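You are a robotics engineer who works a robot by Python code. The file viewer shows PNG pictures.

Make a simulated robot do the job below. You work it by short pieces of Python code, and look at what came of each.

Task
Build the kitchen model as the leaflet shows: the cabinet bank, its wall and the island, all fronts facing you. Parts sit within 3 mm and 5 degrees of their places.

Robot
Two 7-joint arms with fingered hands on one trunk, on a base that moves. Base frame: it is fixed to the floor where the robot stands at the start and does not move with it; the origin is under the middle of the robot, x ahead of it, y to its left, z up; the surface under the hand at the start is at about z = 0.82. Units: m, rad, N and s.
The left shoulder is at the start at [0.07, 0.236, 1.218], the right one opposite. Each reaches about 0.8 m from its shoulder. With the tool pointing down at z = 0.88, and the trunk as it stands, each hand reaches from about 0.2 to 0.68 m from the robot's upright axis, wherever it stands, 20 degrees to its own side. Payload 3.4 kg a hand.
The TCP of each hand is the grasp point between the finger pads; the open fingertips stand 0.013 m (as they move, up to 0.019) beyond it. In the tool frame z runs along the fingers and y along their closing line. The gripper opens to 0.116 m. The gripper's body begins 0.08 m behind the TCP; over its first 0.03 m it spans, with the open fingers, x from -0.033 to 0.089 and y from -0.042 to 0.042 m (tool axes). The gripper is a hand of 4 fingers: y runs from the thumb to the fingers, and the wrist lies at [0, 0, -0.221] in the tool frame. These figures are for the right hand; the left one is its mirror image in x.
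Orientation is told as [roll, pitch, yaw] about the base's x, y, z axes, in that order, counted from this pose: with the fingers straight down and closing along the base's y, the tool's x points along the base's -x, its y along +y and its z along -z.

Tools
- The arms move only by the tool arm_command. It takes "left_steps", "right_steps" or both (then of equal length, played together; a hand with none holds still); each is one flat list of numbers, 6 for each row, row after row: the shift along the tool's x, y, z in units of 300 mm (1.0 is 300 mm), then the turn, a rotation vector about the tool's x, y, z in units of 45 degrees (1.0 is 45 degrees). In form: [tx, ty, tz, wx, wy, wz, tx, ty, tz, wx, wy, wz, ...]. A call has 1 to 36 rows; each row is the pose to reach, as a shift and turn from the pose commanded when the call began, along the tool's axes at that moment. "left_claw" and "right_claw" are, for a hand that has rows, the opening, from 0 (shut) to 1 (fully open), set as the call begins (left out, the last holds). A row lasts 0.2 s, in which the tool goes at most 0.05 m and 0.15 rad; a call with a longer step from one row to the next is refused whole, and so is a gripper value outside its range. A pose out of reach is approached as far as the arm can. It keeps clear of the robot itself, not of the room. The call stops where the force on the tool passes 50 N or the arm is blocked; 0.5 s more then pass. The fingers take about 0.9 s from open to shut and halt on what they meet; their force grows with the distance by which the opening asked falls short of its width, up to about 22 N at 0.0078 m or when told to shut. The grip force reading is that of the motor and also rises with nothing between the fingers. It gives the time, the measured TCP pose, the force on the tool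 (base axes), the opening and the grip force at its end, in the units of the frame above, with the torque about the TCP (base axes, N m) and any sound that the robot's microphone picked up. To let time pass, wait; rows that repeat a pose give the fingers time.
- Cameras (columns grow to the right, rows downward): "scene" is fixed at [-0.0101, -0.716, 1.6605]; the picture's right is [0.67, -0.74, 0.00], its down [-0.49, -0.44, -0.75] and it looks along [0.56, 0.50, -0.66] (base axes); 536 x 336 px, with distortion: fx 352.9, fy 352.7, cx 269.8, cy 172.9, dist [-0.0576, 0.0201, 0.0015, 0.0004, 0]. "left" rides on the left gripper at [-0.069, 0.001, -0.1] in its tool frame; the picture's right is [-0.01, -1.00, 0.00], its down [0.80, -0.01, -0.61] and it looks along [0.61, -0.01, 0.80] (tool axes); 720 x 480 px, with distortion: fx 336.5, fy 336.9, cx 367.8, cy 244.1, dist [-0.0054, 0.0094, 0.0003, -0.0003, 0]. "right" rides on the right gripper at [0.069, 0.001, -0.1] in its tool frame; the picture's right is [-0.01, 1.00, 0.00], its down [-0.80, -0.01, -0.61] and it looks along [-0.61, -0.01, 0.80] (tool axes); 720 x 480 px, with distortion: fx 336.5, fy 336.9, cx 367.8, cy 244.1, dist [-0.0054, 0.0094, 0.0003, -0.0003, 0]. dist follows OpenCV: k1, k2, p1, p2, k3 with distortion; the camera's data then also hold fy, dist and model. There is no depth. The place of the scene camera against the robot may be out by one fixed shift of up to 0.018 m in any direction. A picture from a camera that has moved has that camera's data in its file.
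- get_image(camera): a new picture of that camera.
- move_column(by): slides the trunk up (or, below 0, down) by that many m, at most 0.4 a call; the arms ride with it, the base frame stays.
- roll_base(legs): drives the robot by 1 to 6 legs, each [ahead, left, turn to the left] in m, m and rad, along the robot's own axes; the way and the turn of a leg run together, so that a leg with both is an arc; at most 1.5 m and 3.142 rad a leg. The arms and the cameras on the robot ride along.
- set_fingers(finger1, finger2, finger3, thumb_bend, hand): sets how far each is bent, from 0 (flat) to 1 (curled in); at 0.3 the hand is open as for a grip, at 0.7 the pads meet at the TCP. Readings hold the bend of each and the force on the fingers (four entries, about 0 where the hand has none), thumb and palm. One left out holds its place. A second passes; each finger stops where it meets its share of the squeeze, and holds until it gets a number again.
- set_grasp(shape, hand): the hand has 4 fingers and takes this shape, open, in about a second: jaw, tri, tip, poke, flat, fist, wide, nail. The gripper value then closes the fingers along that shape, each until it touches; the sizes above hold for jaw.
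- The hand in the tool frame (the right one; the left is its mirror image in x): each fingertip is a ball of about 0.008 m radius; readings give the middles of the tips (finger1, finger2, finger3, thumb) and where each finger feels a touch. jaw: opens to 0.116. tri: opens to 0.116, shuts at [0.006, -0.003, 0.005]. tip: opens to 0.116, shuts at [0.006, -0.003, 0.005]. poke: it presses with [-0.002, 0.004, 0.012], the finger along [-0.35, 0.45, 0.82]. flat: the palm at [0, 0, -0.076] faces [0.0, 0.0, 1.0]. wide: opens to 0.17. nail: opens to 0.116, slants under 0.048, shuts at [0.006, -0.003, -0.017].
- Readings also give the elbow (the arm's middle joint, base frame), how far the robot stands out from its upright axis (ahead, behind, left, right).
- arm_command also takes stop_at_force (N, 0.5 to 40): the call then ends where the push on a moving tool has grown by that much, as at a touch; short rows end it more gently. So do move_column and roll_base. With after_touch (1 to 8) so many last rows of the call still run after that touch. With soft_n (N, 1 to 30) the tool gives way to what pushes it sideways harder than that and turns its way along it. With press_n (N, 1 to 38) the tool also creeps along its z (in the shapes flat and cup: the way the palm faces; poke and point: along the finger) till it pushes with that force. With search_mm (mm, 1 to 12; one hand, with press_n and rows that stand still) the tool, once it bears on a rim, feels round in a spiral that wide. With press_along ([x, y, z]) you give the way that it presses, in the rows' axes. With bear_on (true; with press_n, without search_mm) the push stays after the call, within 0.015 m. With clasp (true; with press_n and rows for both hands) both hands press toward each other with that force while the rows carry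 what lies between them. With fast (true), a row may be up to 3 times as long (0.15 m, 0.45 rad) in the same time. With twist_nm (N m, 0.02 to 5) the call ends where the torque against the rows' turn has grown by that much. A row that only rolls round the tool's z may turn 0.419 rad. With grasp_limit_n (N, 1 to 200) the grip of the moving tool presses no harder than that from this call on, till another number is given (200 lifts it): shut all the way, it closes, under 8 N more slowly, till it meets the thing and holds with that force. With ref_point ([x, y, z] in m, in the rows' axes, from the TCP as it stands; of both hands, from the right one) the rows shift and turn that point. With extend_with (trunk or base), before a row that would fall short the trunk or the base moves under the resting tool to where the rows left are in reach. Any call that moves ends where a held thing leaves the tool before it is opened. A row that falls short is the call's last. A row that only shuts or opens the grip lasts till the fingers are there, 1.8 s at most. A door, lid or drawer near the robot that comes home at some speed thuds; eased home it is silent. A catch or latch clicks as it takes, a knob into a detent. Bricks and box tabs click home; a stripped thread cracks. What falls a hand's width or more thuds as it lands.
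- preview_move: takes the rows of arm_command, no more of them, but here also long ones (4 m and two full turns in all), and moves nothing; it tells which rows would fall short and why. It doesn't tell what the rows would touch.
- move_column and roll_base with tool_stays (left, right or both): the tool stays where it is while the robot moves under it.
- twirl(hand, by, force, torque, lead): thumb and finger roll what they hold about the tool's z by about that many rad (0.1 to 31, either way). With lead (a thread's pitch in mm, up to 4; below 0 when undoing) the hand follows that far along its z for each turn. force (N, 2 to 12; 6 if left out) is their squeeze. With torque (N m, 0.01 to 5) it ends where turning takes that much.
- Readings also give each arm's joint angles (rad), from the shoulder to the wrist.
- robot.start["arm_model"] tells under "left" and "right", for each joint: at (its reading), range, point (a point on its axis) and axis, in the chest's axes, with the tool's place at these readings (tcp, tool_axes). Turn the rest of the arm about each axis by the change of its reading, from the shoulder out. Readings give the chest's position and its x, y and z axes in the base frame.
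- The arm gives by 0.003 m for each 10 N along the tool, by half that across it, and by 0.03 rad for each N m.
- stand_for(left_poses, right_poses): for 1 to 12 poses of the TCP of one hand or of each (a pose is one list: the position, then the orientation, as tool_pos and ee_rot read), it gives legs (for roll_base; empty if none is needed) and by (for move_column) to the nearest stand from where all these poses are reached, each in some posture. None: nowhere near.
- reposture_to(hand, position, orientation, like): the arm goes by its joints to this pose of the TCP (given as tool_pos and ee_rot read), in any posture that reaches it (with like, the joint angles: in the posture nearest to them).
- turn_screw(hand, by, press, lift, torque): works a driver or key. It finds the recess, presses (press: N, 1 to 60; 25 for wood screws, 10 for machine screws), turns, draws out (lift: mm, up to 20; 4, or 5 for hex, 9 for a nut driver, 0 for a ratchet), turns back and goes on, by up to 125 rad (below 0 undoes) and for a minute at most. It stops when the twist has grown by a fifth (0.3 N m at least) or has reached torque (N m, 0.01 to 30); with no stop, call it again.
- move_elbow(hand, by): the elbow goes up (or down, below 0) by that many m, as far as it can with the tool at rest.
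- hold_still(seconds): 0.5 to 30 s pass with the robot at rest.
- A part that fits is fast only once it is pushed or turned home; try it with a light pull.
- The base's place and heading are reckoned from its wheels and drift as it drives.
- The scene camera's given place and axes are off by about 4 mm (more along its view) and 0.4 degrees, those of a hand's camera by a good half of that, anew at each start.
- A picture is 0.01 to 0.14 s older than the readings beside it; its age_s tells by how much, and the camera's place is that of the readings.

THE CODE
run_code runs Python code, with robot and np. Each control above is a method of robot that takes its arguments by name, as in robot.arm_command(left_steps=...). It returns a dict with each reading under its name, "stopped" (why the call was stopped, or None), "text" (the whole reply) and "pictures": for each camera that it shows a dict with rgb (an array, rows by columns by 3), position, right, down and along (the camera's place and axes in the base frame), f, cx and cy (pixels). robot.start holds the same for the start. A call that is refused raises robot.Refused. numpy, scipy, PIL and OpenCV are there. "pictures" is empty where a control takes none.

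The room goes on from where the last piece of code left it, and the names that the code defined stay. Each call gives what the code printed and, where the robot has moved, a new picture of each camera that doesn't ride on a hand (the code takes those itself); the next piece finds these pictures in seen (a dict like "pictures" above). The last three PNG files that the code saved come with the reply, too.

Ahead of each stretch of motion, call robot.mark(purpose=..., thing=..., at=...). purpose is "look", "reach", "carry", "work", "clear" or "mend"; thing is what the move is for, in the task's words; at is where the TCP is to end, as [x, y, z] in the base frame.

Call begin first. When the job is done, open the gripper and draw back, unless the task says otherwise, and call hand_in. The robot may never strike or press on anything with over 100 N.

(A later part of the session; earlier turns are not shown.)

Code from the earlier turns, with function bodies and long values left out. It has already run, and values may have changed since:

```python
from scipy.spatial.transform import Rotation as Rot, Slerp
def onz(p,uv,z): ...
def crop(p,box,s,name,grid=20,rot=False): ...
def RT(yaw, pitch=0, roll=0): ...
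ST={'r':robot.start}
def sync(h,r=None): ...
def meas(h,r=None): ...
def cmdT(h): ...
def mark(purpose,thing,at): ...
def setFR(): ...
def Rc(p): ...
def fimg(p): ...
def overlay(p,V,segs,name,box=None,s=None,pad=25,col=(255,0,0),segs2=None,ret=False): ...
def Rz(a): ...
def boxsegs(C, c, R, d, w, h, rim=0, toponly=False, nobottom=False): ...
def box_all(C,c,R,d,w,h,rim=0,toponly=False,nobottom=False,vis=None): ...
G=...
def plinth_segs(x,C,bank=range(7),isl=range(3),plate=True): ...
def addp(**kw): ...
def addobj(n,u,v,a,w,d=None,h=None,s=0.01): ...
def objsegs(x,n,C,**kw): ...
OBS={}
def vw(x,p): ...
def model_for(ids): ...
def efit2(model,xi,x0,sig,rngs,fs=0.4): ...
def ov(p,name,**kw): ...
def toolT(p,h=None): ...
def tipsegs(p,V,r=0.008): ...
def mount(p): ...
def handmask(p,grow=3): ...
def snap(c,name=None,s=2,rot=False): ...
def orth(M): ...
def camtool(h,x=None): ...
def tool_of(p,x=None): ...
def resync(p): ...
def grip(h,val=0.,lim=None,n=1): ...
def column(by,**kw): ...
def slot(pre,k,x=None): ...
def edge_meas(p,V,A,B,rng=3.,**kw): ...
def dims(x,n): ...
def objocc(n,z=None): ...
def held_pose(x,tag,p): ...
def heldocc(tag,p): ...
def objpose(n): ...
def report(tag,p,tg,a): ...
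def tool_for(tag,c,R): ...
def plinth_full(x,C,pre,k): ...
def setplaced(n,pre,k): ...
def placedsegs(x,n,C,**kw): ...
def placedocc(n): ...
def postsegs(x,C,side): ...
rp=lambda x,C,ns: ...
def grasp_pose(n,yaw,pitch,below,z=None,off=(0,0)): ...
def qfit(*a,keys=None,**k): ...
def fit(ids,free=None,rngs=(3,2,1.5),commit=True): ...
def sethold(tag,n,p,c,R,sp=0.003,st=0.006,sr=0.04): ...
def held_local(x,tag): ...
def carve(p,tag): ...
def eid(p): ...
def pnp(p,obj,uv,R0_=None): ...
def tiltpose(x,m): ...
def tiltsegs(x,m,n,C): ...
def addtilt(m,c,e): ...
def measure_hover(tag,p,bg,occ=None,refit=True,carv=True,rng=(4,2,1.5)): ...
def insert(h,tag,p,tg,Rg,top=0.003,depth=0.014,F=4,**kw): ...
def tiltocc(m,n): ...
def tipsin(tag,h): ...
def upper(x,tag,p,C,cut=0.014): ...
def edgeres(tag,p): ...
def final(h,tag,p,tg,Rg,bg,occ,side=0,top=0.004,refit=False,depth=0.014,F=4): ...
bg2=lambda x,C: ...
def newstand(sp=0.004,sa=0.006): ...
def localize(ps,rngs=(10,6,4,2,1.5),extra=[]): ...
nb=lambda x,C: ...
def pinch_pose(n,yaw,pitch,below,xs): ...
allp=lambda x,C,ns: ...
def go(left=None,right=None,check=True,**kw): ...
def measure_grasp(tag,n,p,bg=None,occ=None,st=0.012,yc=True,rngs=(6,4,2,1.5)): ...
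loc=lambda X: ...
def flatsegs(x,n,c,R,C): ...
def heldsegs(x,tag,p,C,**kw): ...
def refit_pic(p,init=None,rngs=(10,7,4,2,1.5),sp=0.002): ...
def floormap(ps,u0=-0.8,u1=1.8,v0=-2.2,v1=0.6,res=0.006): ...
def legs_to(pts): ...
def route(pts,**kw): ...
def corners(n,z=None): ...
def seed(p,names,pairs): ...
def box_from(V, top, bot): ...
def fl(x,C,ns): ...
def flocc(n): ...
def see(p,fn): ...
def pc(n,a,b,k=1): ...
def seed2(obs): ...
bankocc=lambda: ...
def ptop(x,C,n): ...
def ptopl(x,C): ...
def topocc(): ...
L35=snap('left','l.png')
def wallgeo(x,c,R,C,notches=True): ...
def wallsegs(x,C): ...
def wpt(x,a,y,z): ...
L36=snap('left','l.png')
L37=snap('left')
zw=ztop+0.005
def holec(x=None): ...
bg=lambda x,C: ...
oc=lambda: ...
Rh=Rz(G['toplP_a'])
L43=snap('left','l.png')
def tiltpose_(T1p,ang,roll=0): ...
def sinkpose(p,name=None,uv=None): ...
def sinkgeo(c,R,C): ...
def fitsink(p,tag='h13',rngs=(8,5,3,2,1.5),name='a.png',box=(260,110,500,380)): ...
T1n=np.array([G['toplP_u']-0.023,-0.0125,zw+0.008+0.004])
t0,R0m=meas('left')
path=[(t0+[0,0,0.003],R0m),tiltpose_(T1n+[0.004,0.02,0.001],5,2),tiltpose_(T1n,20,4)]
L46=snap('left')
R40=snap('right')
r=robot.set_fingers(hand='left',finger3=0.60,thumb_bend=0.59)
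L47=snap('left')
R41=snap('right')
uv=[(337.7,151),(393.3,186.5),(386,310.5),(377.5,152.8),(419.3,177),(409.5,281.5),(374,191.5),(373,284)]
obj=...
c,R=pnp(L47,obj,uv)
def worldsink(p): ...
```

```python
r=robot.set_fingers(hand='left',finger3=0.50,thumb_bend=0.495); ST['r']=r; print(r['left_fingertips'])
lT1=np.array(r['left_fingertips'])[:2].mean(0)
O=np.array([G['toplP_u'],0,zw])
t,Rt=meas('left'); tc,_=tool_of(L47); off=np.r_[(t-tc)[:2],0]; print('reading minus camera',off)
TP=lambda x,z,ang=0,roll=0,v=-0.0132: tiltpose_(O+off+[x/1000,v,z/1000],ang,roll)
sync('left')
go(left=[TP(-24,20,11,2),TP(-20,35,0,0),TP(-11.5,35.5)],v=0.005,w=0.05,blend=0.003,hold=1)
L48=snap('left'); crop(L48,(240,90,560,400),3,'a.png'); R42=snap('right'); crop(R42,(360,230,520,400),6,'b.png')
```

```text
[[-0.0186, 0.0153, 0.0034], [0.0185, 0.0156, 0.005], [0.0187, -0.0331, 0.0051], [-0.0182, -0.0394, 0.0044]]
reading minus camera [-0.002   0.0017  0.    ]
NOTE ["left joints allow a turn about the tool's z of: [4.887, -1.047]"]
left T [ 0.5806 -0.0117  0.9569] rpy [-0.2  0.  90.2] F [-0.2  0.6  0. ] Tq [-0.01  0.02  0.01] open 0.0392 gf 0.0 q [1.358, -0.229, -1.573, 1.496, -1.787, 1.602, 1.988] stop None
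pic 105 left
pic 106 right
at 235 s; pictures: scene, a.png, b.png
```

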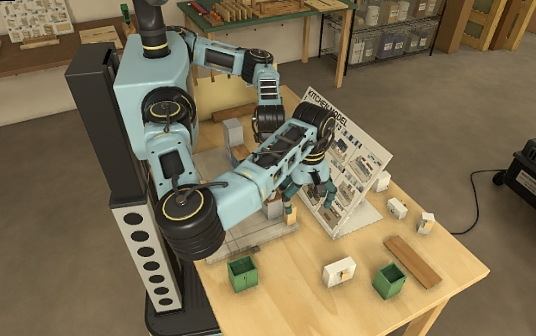

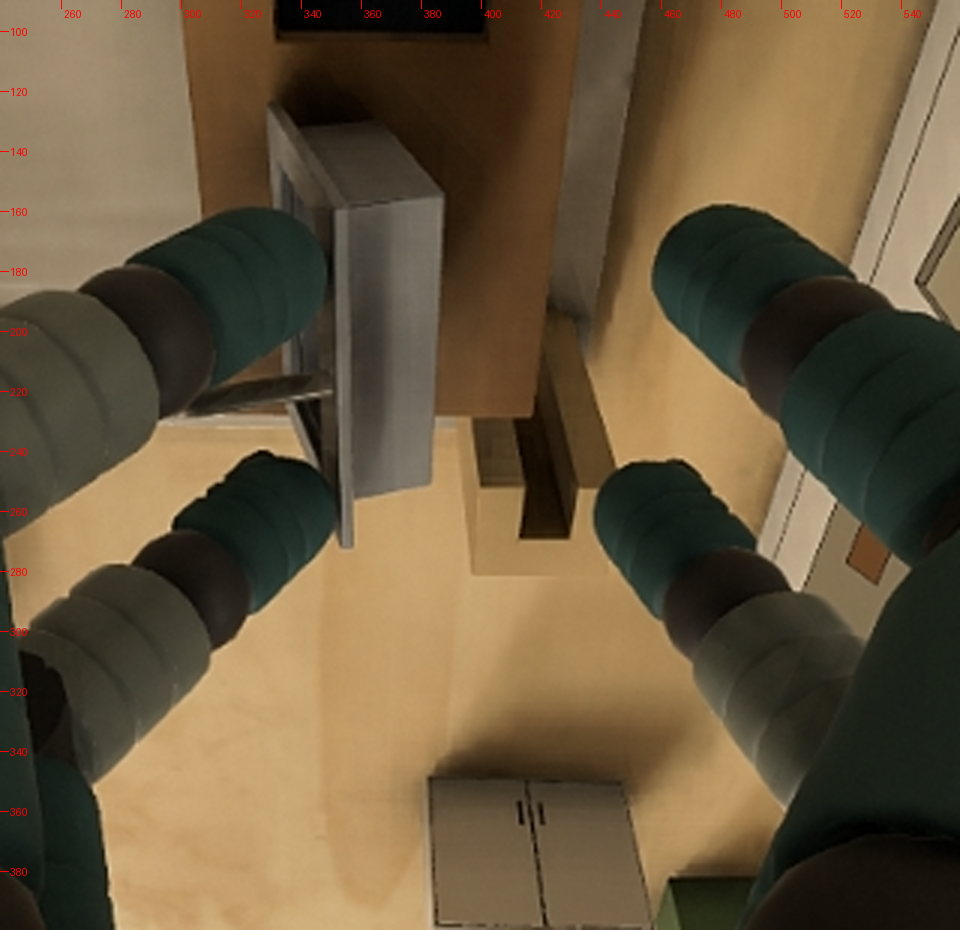

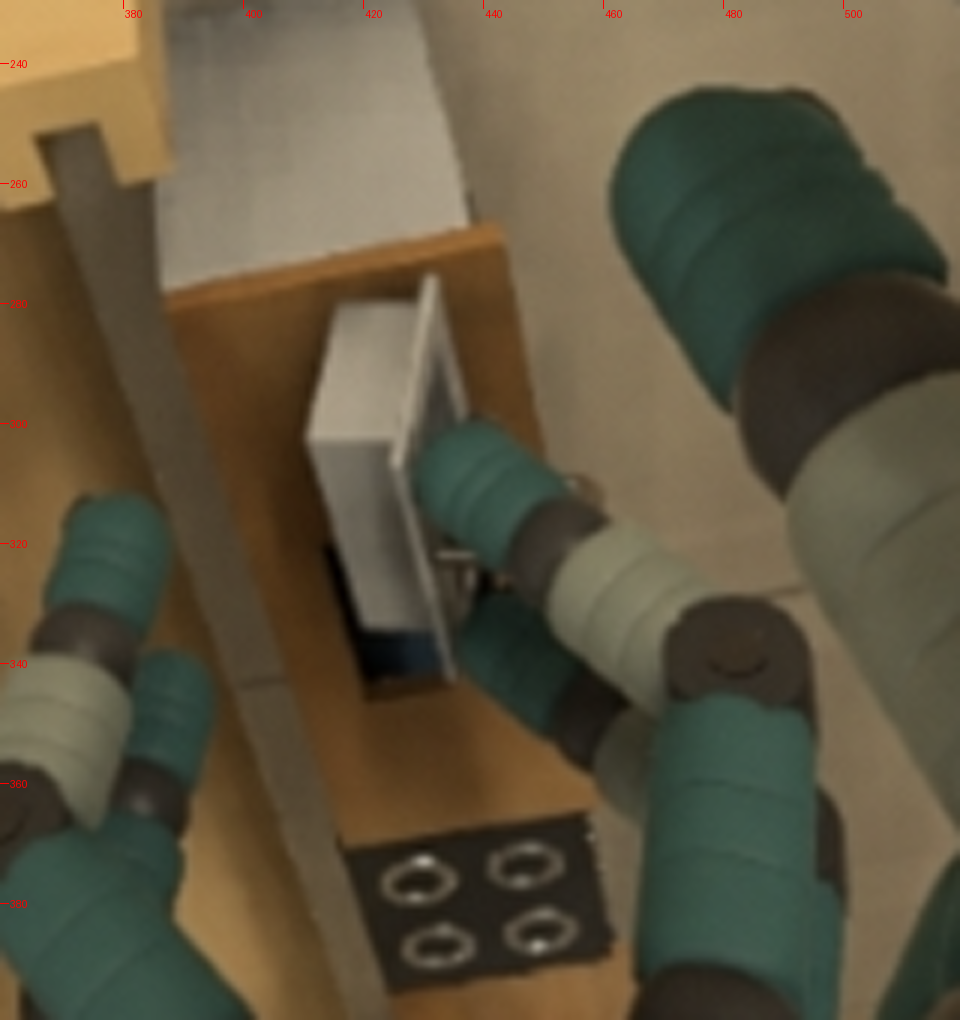

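```python
uv=[(329,124),(351.5,159.5),(353.5,272),(364,130),(387.3,154.5),(383.5,251)]
obj=np.array([(-19,25.9,15.5),(19,25.9,15.5),(19,-25.9,15.5),(-15.8,23,0),(11.8,23,0),(11.8,-23,0)])/1000
L48['mask'][120:275,326:390]=True
see(L48,lambda x,C:ptopl(x,C)+postsegs(x,C,'r')+plinth_segs(x,C,[],range(3))+rp(x,C,['wc1'])); L48['occ']=lambda:topocc()
refit_pic(L48,init=[G[eid(L43)+str(i)] for i in range(6)],rngs=(4,2,1.5),sp=0.001); ov(L48,'b.png',box=(260,0,500,420))
c,R=pnp(L48,obj,uv); sethold('h13','sink',L48,c,R,sp=0.003,st=0.1,sr=0.1)
worldsink(L48)
V=vw(G,L48); print('B on the worktop',((onz(V,np.array([(364,130.)]),zw)-O)*1000).round(1))
```

```text
n 330 med px 0.24
e [-0.0011, -0.0007, 0.0001, 0.0009, 0.0001, -0.0001]
res [[-0.7, 0.1], [0.1, -0.0], [0.7, 0.3], [1.3, -0.0], [-0.4, -0.1], [-0.9, -0.3]]
world rot [  0.2 -72.9   0.2]
F+ [-14.7  13.2  -1.1] F- [-14.4 -38.6  -1.1] B+ [-0.4 10.3 -2.1] B- [ -0.1 -35.7  -2.2] COM [ -6.3 -12.7  15.7] 
tips [[-13.7, 6.8, 37.0], [-13.8, -30.3, 35.5], [38.3, -30.6, 36.0], [41.0, 6.6, 36.2]]
B on the worktop [[-0.9 11.1  0. ]]
at 235 s; pictures: b.png
```

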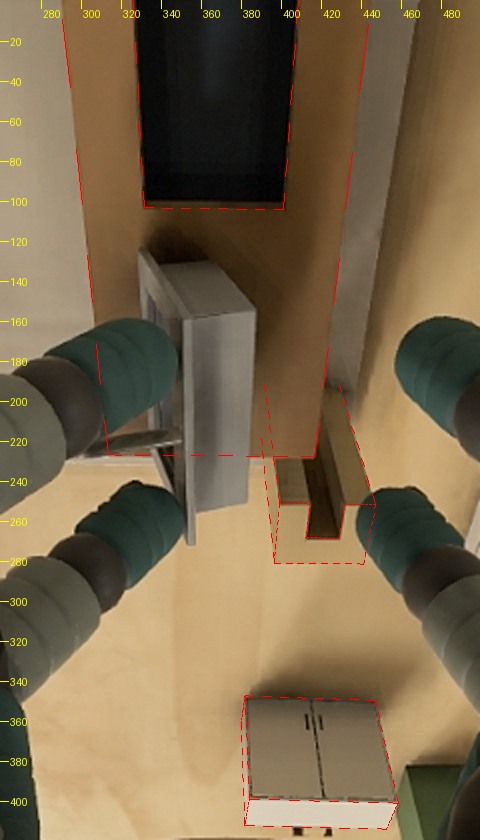

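```python
go(left=[TP(6,35)],v=0.003,blend=0,hold=2)
L49=snap('left'); crop(L49,(240,90,560,400),3,'a.png'); R43=snap('right'); crop(R43,(340,230,500,400),6,'b.png')
```

```text
NOTE ["left joints allow a turn about the tool's z of: [4.887, -1.047]"]
left T [ 0.5982 -0.0103  0.9564] rpy [-0.2  0.  90.2] F [0.4 0.3 0.7] Tq [-0.02  0.02  0.03] open 0.0392 gf 0.0 q [1.363, -0.206, -1.569, 1.473, -1.784, 1.595, 1.941] stop None
pic 107 left
pic 108 right
at 237 s; pictures: scene, a.png, b.png
```

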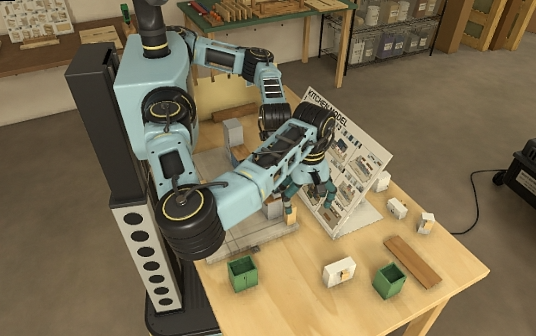

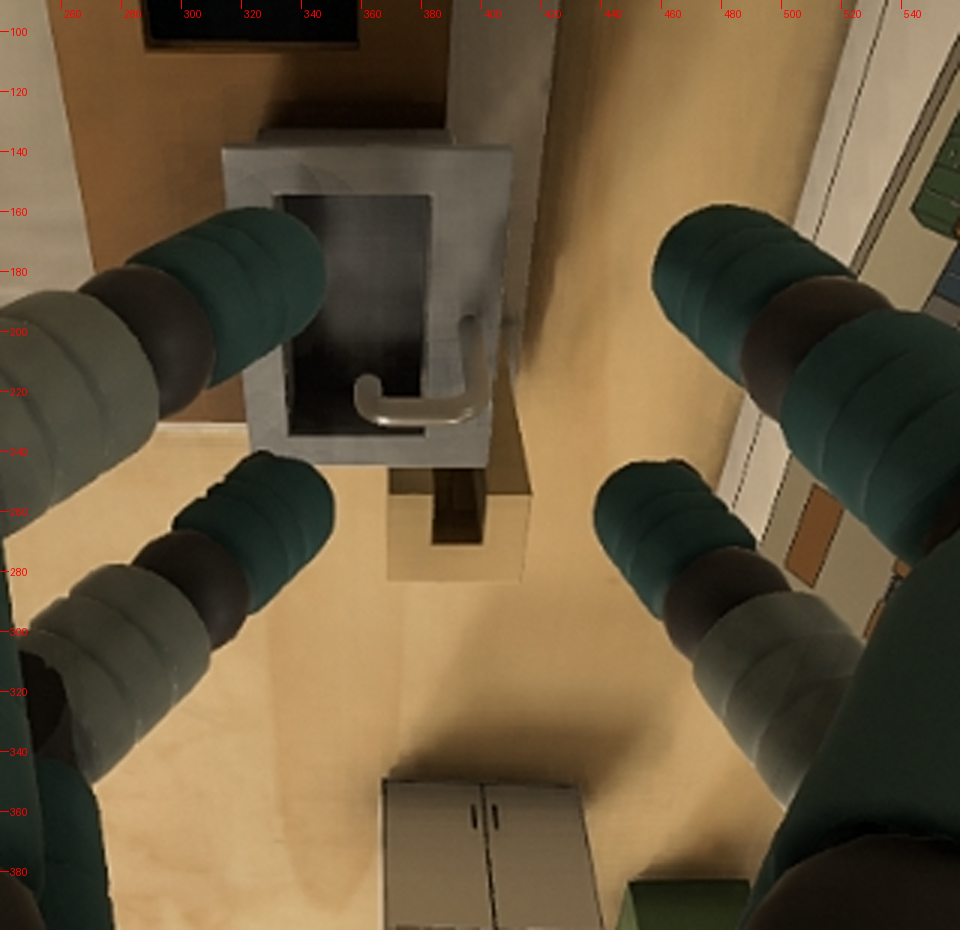

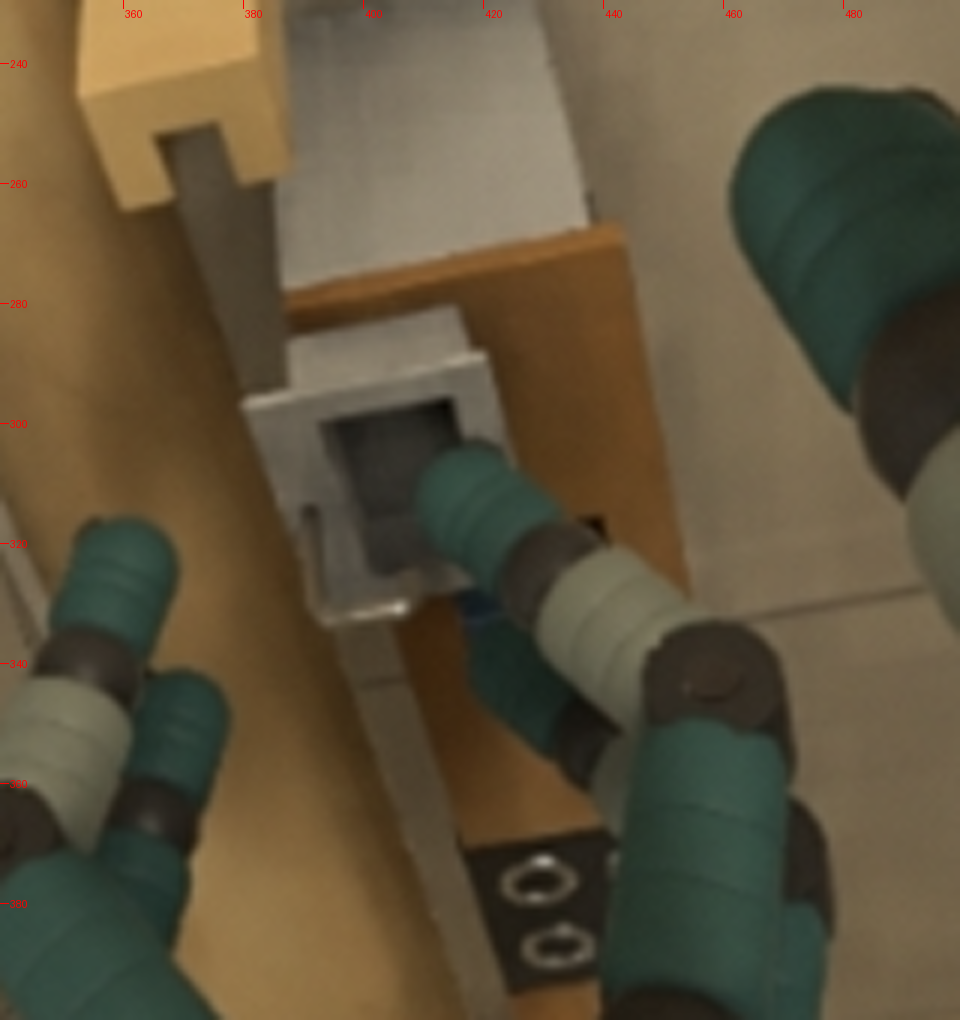

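```python
def fl(x,C,ns): return sum([flatsegs(x,n,np.array([x[n+'_u'],x[n+'_v'],x.get(n+'_z',x['zt'])]),Rz(x[n+'_a']),C) for n in ns],[])
for p_ in (L35,L36,L37): OBS.pop(p_['id'],None)
addp(sink_z=(zw,0.00001)); V=vw(G,L49)
L49['mask'][130:247,312:412]=True
see(L49,lambda x,C:ptopl(x,C)+postsegs(x,C,'r')+plinth_segs(x,C,[],range(3))+rp(x,C,['wc1'])); L49['occ']=lambda:topocc()
refit_pic(L49,init=[G[eid(L48)+str(i)] for i in range(6)],rngs=(4,2,1.5),sp=0.001)
V=vw(G,L49); X=onz(V,np.array([(314,139),(410,139.5),(401.5,245),(323,243.5)],float),zw+0.0155); c=X.mean(0); print(X)
G.update(sink_u=c[0],sink_v=c[1],sink_a=0.); handmask(L49)
OBS[L49['id']]=(L49,lambda x,C:fl(x,C,['sink'])); L49['occ']=lambda:[]
qfit([L49['id']],free=['sink_u','sink_v','sink_a','sink_w','sink_d','sink_hd','sink_hw','sink_hx'],rngs=(3,2,1.5),keys=['sink'])
c,R=objpose('sink'); print('basin corners',((onz(V,np.array([(326.3,132.8),(389.5,133)],float),zw)-c)@R*1000).round(1))
print('hole corners',((onz(V,np.array([(288.7,107.3),(358.8,106.8)],float),zw)-O)*1000).round(1))
ov(L49,'a.png',box=(275,90,425,260),s=7)
```

```text
n 309 med px 0.22
e [-0.0029, -0.0003, -0.0014, 0.0015, 0.0003, -0.0]
[[ 0.5756  0.0144  0.9312]
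 [ 0.6127  0.0146  0.9312]
 [ 0.6133 -0.0369  0.9312]
 [ 0.5757 -0.0364  0.9312]]
n 157 med px 0.29 sink_u=0.5945(0.1) sink_v=-0.0114(0.1) sink_a=-0.07deg(0.26) sink_w=0.0512(0.1) sink_d=0.0377(0.2) sink_hx=-0.0024(0.1) sink_hd=0.0206(0.1) sink_hw=0.0394(0.1)
basin corners [[-15.8  22.8   0. ]
 [ 11.3  23.1   0. ]]
hole corners [[-14.3  21.7   0. ]
 [ 14.3  22.2   0. ]]
at 237 s; pictures: a.png
```

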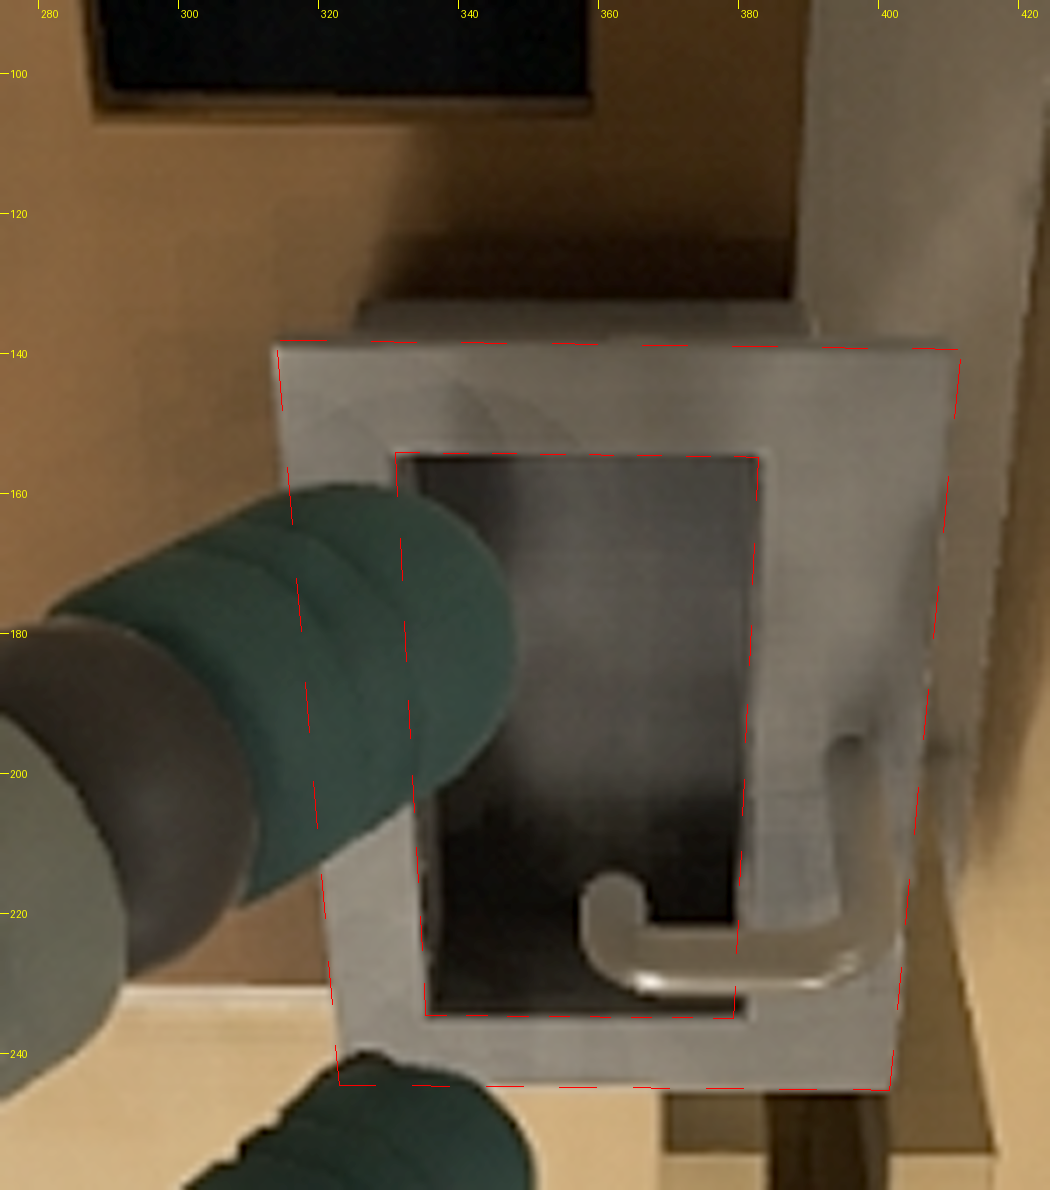

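```python
G.update(sink_hx=-0.0022,sink_hd=0.021,sink_w=0.0514,sink_d=0.0378)
resync(L49)
gp=np.array([G['sink_u'],G['sink_v'],zw+0.0207]); gR=RT(90)
mark('mend','sink',gp)
go(left=[(gp+[0,0,0.018],gR),(gp,gR)],v=0.007,blend=0.002,hold=1,left_claw=0.45)
L50=snap('left'); see(L50,lambda x,C:fl(x,C,['sink'])+postsegs(x,C,'r')+rp(x,C,['wc1'])+ptopl(x,C)); L50['occ']=lambda:[objocc('sink')]+topocc()
refit_pic(L50,init=[G[eid(L49)+str(i)] for i in range(6)],rngs=(7,4,2,1.5),sp=0.001)
c,R=objpose('sink'); t,Rt=tool_of(L50); print('tool in sink',(R.T@(t-c)*1000).round(1),[( R.T@(t+Rt@np.array(f)-c)*1000).round(1).tolist() for f in ST['r']['left_fingertips']])
ov(L50,'a.png',box=(240,80,500,320))
```

```text
tool by camera [ 0.5974 -0.0104  0.9553] [-0.27  0.07 90.25]
NOTE ["left joints allow a turn about the tool's z of: [4.887, -1.047]"]
left T [ 0.5955 -0.012   0.9373] rpy [ 0.3 -0.3 89.7] F [-0.5  0.2  0.2] Tq [-0.03  0.01  0.04] open 0.0517 gf 0.2 q [1.333, -0.218, -1.602, 1.443, -1.799, 1.564, 1.923] stop None
pic 109 left
n 462 med px 0.32
e [-0.0012, -0.0004, 0.0002, -0.0004, 0.0, -0.0003]
tool in sink [-0.1 -1.1 19.9] [[-33.9, 17.4, 15.2], [-34.4, -19.5, 15.6], [33.5, -20.2, 13.9], [34.7, 17.4, 14.4]]
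at 238 s; pictures: scene, a.png
```

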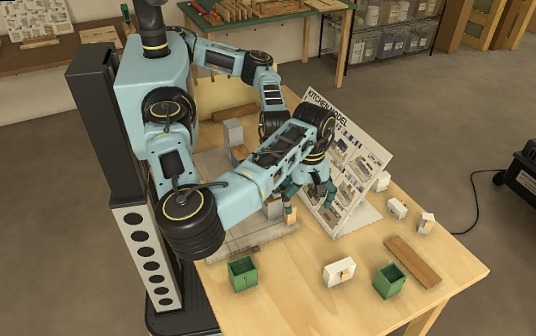

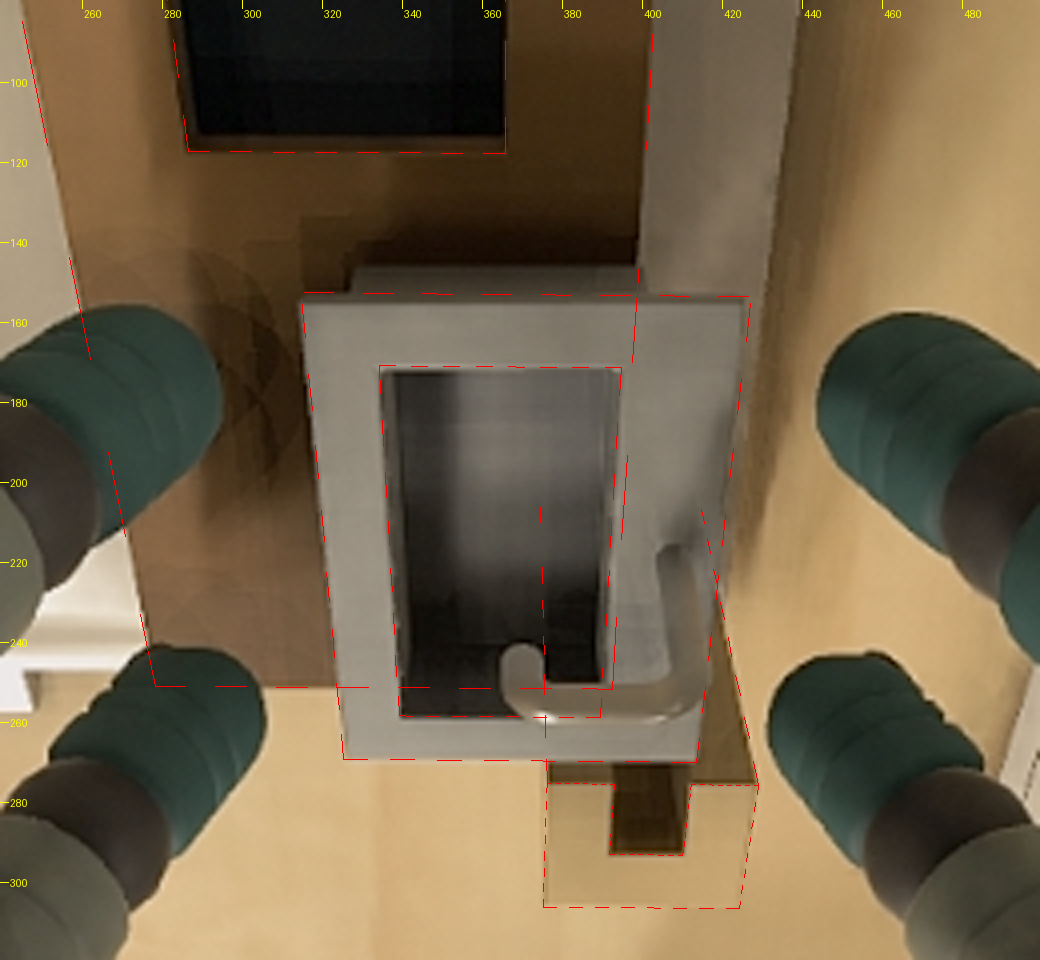

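```python
p,R=cmdT('left')
r=go(left=[(p+[0,0.0006,0.0017],R)],v=0.002,blend=0,nmin=2,hold=5,left_claw=0.27,grasp_limit_n=4)
print(r['left_fingertips'],r['left_finger forces'],r['left_touch'])
L51=snap('left')
for i in range(6): addp(**{eid(L51)+str(i):(G[eid(L50)+str(i)],0.0006 if i<3 else 0.0012)})
measure_grasp('h14','sink',L51,bg=lambda x,C:postsegs(x,C,'r')+rp(x,C,['wc1'])+ptopl(x,C),occ=topocc,yc=False,st=0.02)
ov(L51,'a.png',box=(260,120,480,300))
```

```text
NOTE ["left joints allow a turn about the tool's z of: [4.887, -1.047]"]
left T [ 0.5946 -0.0117  0.939 ] rpy [ 0.2 -0.3 89.7] F [-0.7 -0.6  4.3] Tq [0.01 0.05 0.  ] open 0.0334 gf 4.7 q [1.335, -0.216, -1.599, 1.445, -1.798, 1.566, 1.923] stop None
[[-0.0193, 0.0226, 0.0039], [0.0189, 0.023, 0.0045], [0.0191, -0.022, 0.0043], [-0.02, -0.0234, 0.0036]] [1.9, 1.7, 1.7, 0.0, 1.7, 0.0] [[-0.0186, 0.0174, 0.0081], [0.0192, 0.019, 0.0081], [0.0176, -0.0181, 0.007], [-0.0182, -0.019, 0.0082]]
pic 110 left
n 245 med px 0.29
n 154 med px 0.41 h14_p0=0.0022(0.3) h14_r0=-0.0367(7.9) h14_p1=0.0002(0.2) h14_r1=0.0214(13.6) h14_p2=0.0260(0.3) h14_r2=-0.0238(4.1)
part bottom [ 0.5946 -0.0159  0.911 ] minus target [ 0.1 -4.5 -4.7] rot [-2.12  1.2  -1.39]
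tips in part [[-23.2, 20.0, 22.7], [-22.8, -18.1, 20.4], [22.2, -17.3, 21.3], [22.7, 21.7, 23.7]]
edge res [0.4, 0.9, -1.7, 0.2, -0.3, -0.1, 0.2, 0.5]
at 241 s; pictures: scene, a.png
```

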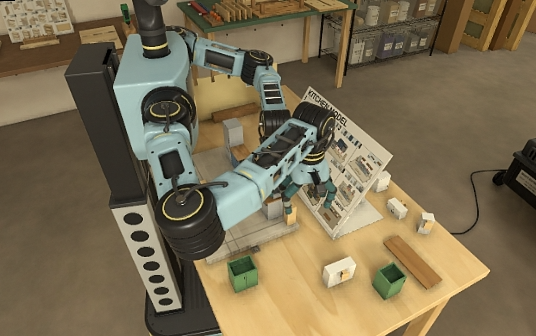

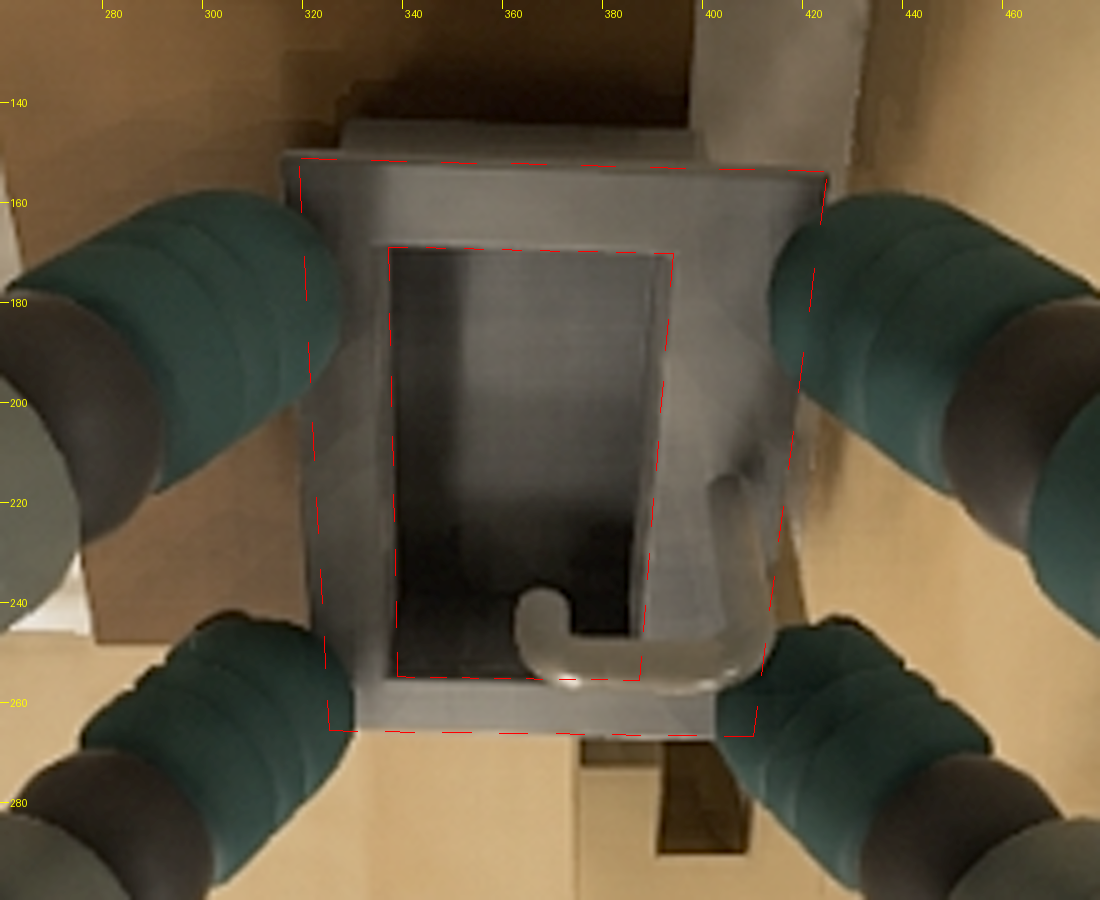

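```python
p,R=cmdT('left')
go(left=[(p+[0,0,-0.0026],R)],v=0.002,blend=0,nmin=2,hold=0,left_claw=0.38,quiet=True)
r=go(left=[(p+[0,0,-0.0026],R)],nmin=1,hold=4,left_claw=0.28,grasp_limit_n=4)
print(r['left_fingertips'],r['left_finger forces'],r['left_touch'])
L52=snap('left')
for i in range(6): addp(**{eid(L52)+str(i):(G[eid(L50)+str(i)],0.0006 if i<3 else 0.0012)})
measure_grasp('h14','sink',L52,bg=lambda x,C:postsegs(x,C,'r')+rp(x,C,['wc1'])+ptopl(x,C),occ=topocc,yc=False,st=0.01,rngs=(4,3,2,1.5))
ov(L52,'a.png',box=(260,120,480,300))
```

```text
NOTE ["left joints allow a turn about the tool's z of: [4.887, -1.047]"]
NOTE ["left joints allow a turn about the tool's z of: [4.887, -1.047]"]
left T [ 0.5953 -0.0121  0.9357] rpy [ 0.2 -0.3 89.7] F [-0.   0.4  1.2] Tq [-0.02 -0.01  0.01] open 0.0359 gf 4.0 q [1.332, -0.215, -1.604, 1.447, -1.801, 1.562, 1.923] stop None
[[-0.0183, 0.0248, 0.0035], [0.019, 0.0242, 0.0041], [0.0191, -0.0254, 0.0041], [-0.019, -0.0259, 0.0036]] [2.6, 2.7, 2.7, 0.0, 2.5, 0.1] [[-0.0189, 0.0197, 0.0056], [0.0188, 0.0188, 0.0055], [0.019, -0.0195, 0.0055], [-0.0188, -0.0193, 0.0053]]
pic 111 left
n 247 med px 0.25
n 172 med px 0.23 h14_p0=-0.0005(0.2) h14_r0=0.0067(4.8) h14_p1=0.0001(0.1) h14_r1=0.0036(8.0) h14_p2=0.0187(0.2) h14_r2=-0.0067(3.1)
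part bottom [ 0.5947 -0.0127  0.9155] minus target [ 0.2 -1.3 -0.2] rot [ 0.39  0.21 -0.38]
tips in part [[-24.8, 17.7, 15.2], [-24.0, -19.6, 14.6], [25.6, -19.5, 14.5], [25.9, 18.6, 15.0]]
edge res [-0.6, 2.2, -0.1, -0.6, 0.1, 0.2, 0.0, -0.1]
at 244 s; pictures: scene, a.png
```

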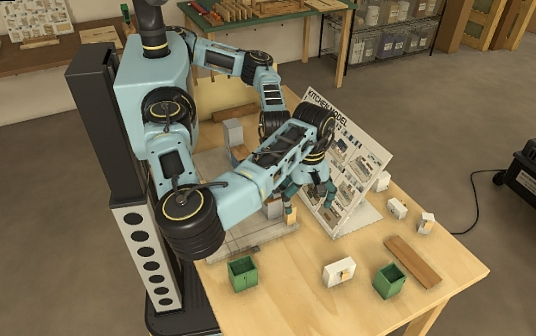

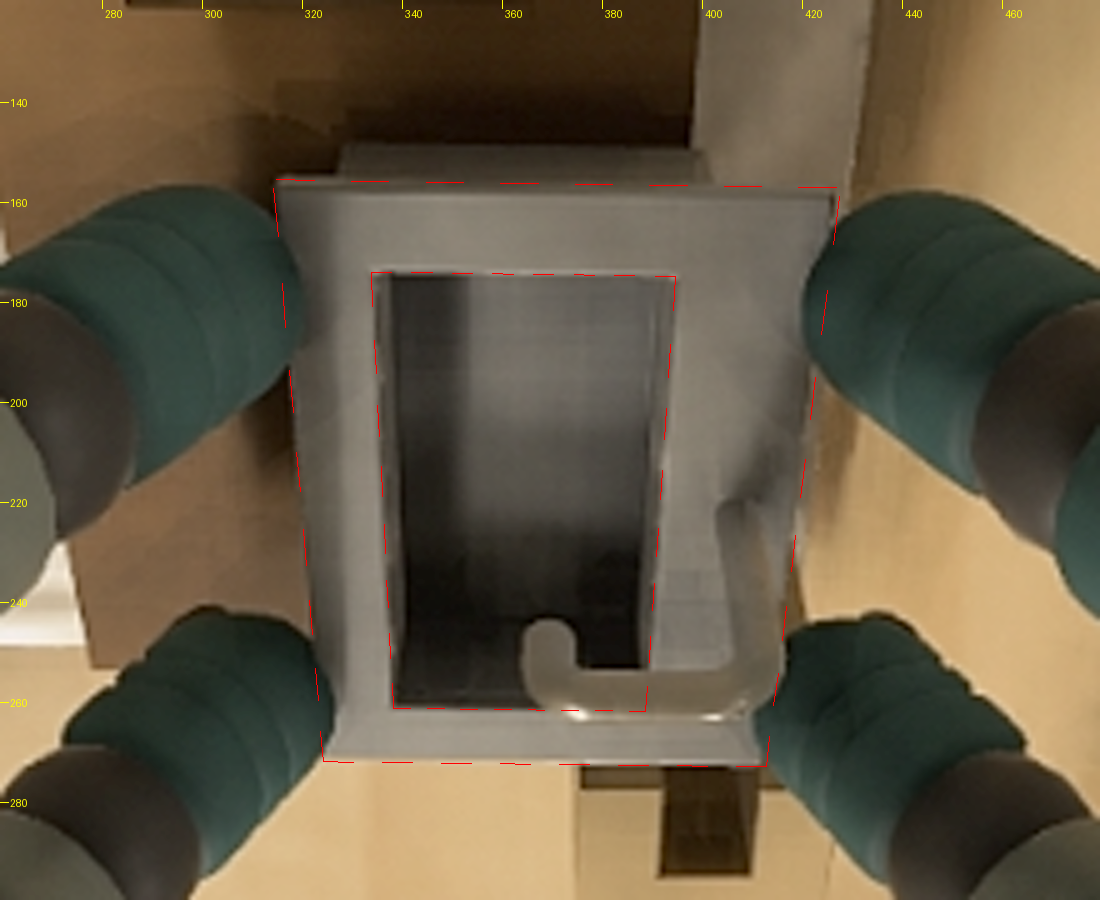

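```python
resync(L52); p,R=cmdT('left')
r=go(left=[(p+[0,0,-0.0007],R)],nmin=1,hold=1,quiet=True); print(r['left_touch'],r['left_wrist_force'])
tg=holec(); print(tg)
p1,R1_=tool_for('h14',np.array([tg[0],-0.010,zw+0.003]),Rh)
r=go(left=[(p+[0,0,0.003],R),(p1,R1_)],v=0.005,blend=0.001); print(r['left_fingertips'],r['left_touch'],r['left_finger forces'])
L53=snap('left'); measure_hover('h14',L53,bg,oc,refit=True); report('h14',L53,tg,G['toplP_a']); tipsin('h14','left'); edgeres('h14',L53)
ov(L53,'a.png',box=(260,60,480,300))
```

```text
tool by camera [ 0.5949 -0.0134  0.9341] [ 0.3  -0.49 89.81]
NOTE ["left joints allow a turn about the tool's z of: [4.887, -1.047]"]
[[-0.0193, 0.0194, 0.0049], [0.0191, 0.0193, 0.0049], [0.0191, -0.0191, 0.0051], [-0.0187, -0.019, 0.0047]] [-0.4, 0.4, 1.9]
[0.5805 0.0453 0.9157]
NOTE ["left joints allow a turn about the tool's z of: [4.887, -1.047]"]
left T [ 0.5815 -0.008   0.939 ] rpy [ 0.1  0.3 90.1] F [-0.6  0.3  0.4] Tq [-0.02 -0.02 -0.01] open 0.0302 gf 0.9 q [1.332, -0.213, -1.606, 1.501, -1.81, 1.564, 1.984] stop None
Traceback (most recent call last):
  File "code132", line 5, in <module>
    r=go(left=[(p+[0,0,0.003],R),(p1,R1_)],v=0.005,blend=0.001); print(r['left_fingertips'],r['left_touch'],r['left_finger forces'])
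                                                                                            ~^^^^^^^^^^^^^^
KeyError: 'left_touch'
at 246 s; pictures: scene
```

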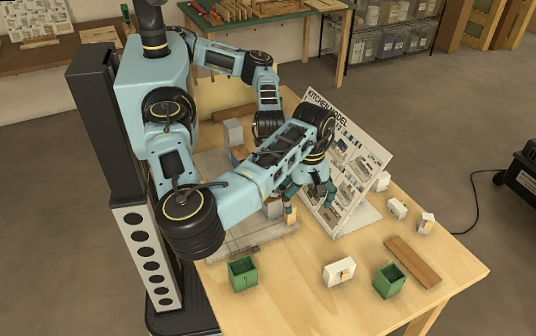

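```python
r=ST['r']; print(r['left_fingertips'],r['left_finger forces'])
L53=snap('left'); crop(L53,(240,60,500,320),4,'a.png'); R44=snap('right'); crop(R44,(350,240,500,380),7,'b.png')
```

```text
[[-0.0191, 0.0207, 0.0038], [0.0188, 0.0215, 0.0043], [0.0185, -0.0213, 0.0038], [-0.0189, -0.0236, 0.0044]] [0.0, 0.0, 0.2, 0.1, 0.1, 0.1]
pic 112 left
pic 113 right
at 246 s; pictures: a.png, b.png
```

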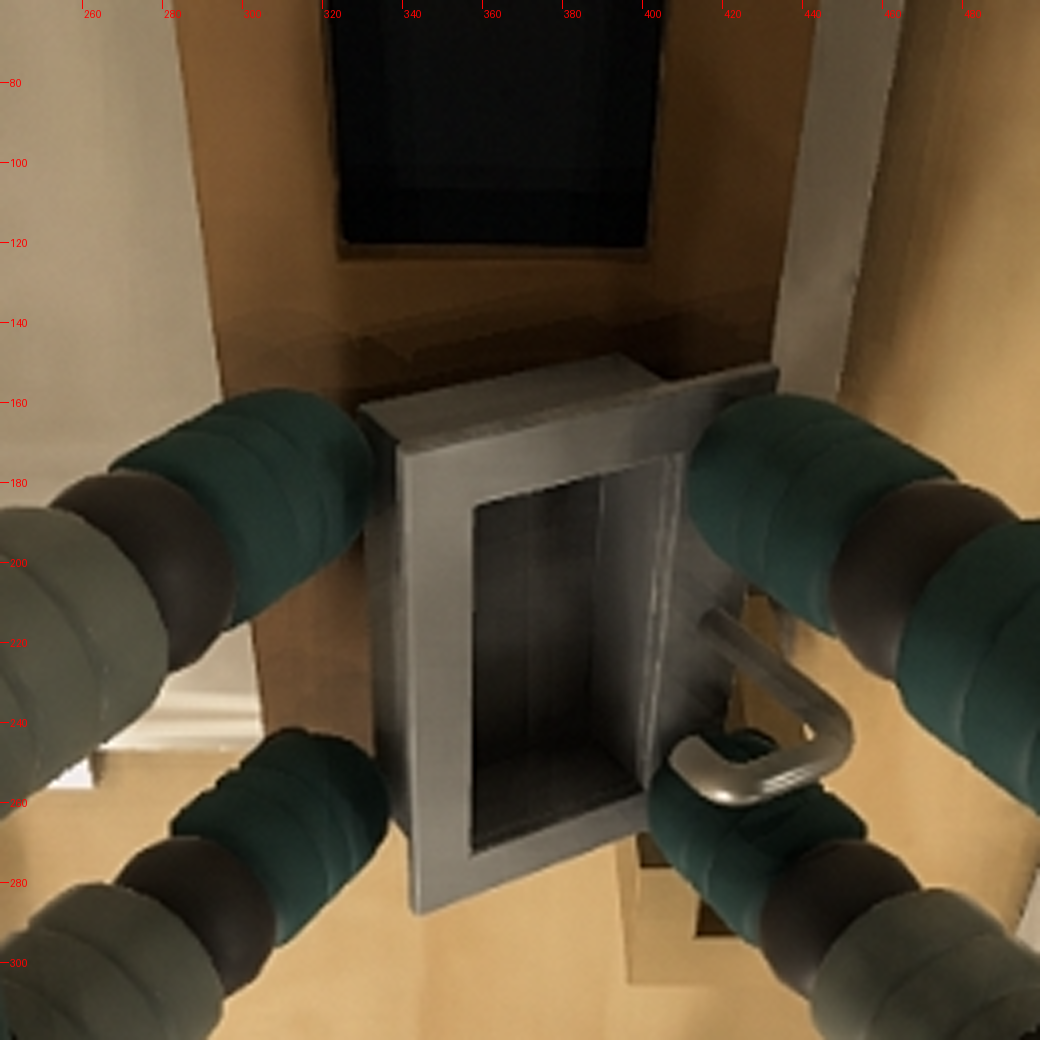

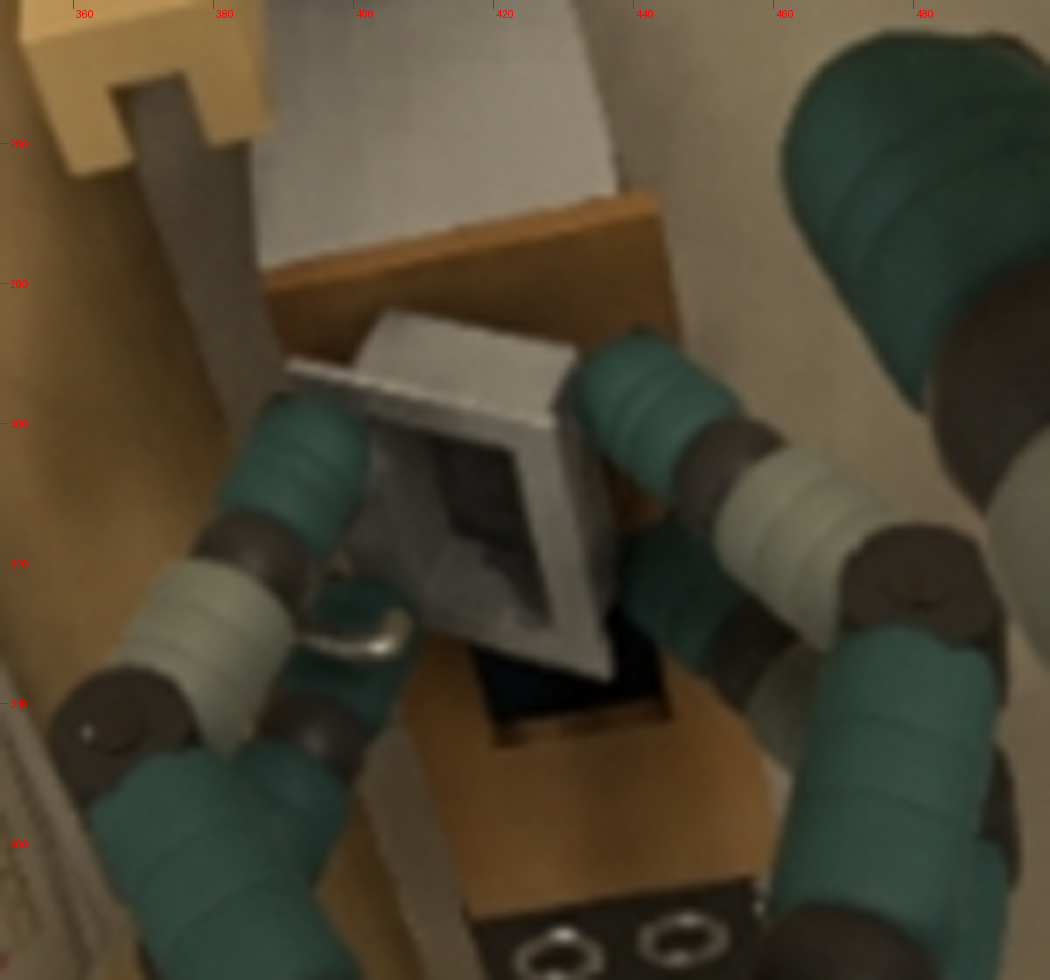

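```python
uv=[(339.8,173.3),(434,153),(343.5,287.8),(357.3,186),(408,173.3),(357.3,273),(400.5,257),(329,160.5),(393.5,148)]
obj=np.array([(-18.9,25.7,15.5),(18.9,25.7,15.5),(-18.9,-25.7,15.5),(-12.7,19.7,15.5),(8.3,19.7,15.5),(-12.7,-19.7,15.5),(8.3,-19.7,15.5),(-15.8,22.9,0),(11.3,22.9,0)])/1000
L53['mask'][145:290,326:436]=True
see(L53,lambda x,C:ptopl(x,C)+postsegs(x,C,'r')+plinth_segs(x,C,[],range(3))+rp(x,C,['wc1'])); L53['occ']=lambda:topocc()
refit_pic(L53,init=[G[eid(L52)+str(i)] for i in range(6)],rngs=(6,4,2,1.5),sp=0.001)
c,R=pnp(L53,obj,uv); sethold('h13','sink',L53,c,R,sp=0.003,st=0.1,sr=0.1); worldsink(L53); print('C',((c+R@[0.0113,0,0]-O)*1000).round(1))
```

```text
n 188 med px 0.23
e [-0.0001, 0.0013, 0.0028, -0.0026, -0.0006, 0.0014]
res [[-0.1, -0.1], [0.4, -0.7], [0.1, 0.2], [-0.3, -0.1], [0.6, 0.1], [-0.3, -0.6], [-0.4, 0.1], [0.3, 0.8], [-0.3, 0.3]]
world rot [ 0.2 29.  -0.2]
F+ [-7.6 13.7 24.6] F- [ -7.9 -38.1  24.5] B+ [-11.6  10.8  10.8] B- [-11.8 -35.2  10.7] COM [  7.  -12.3  13. ] 
tips [[-17.5, 8.0, 17.2], [-18.1, -29.9, 16.8], [24.7, -29.4, 17.2], [26.8, 8.0, 16.5]]
C [ 12.  -12.2  -2.4]
at 246 s; pictures: none, as the robot has not moved
```

```python
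t,Rt=meas('left'); sync('left')
go(left=[(t,Rt)],nmin=1,hold=2,left_claw=0.56,quiet=True)
L54=snap('left'); crop(L54,(240,60,500,320),3,'b.png')
V=vw(G,L54)
```

```text
NOTE ["left joints allow a turn about the tool's z of: [4.887, -1.047]"]
pic 114 left
at 247 s; pictures: scene, b.png
```

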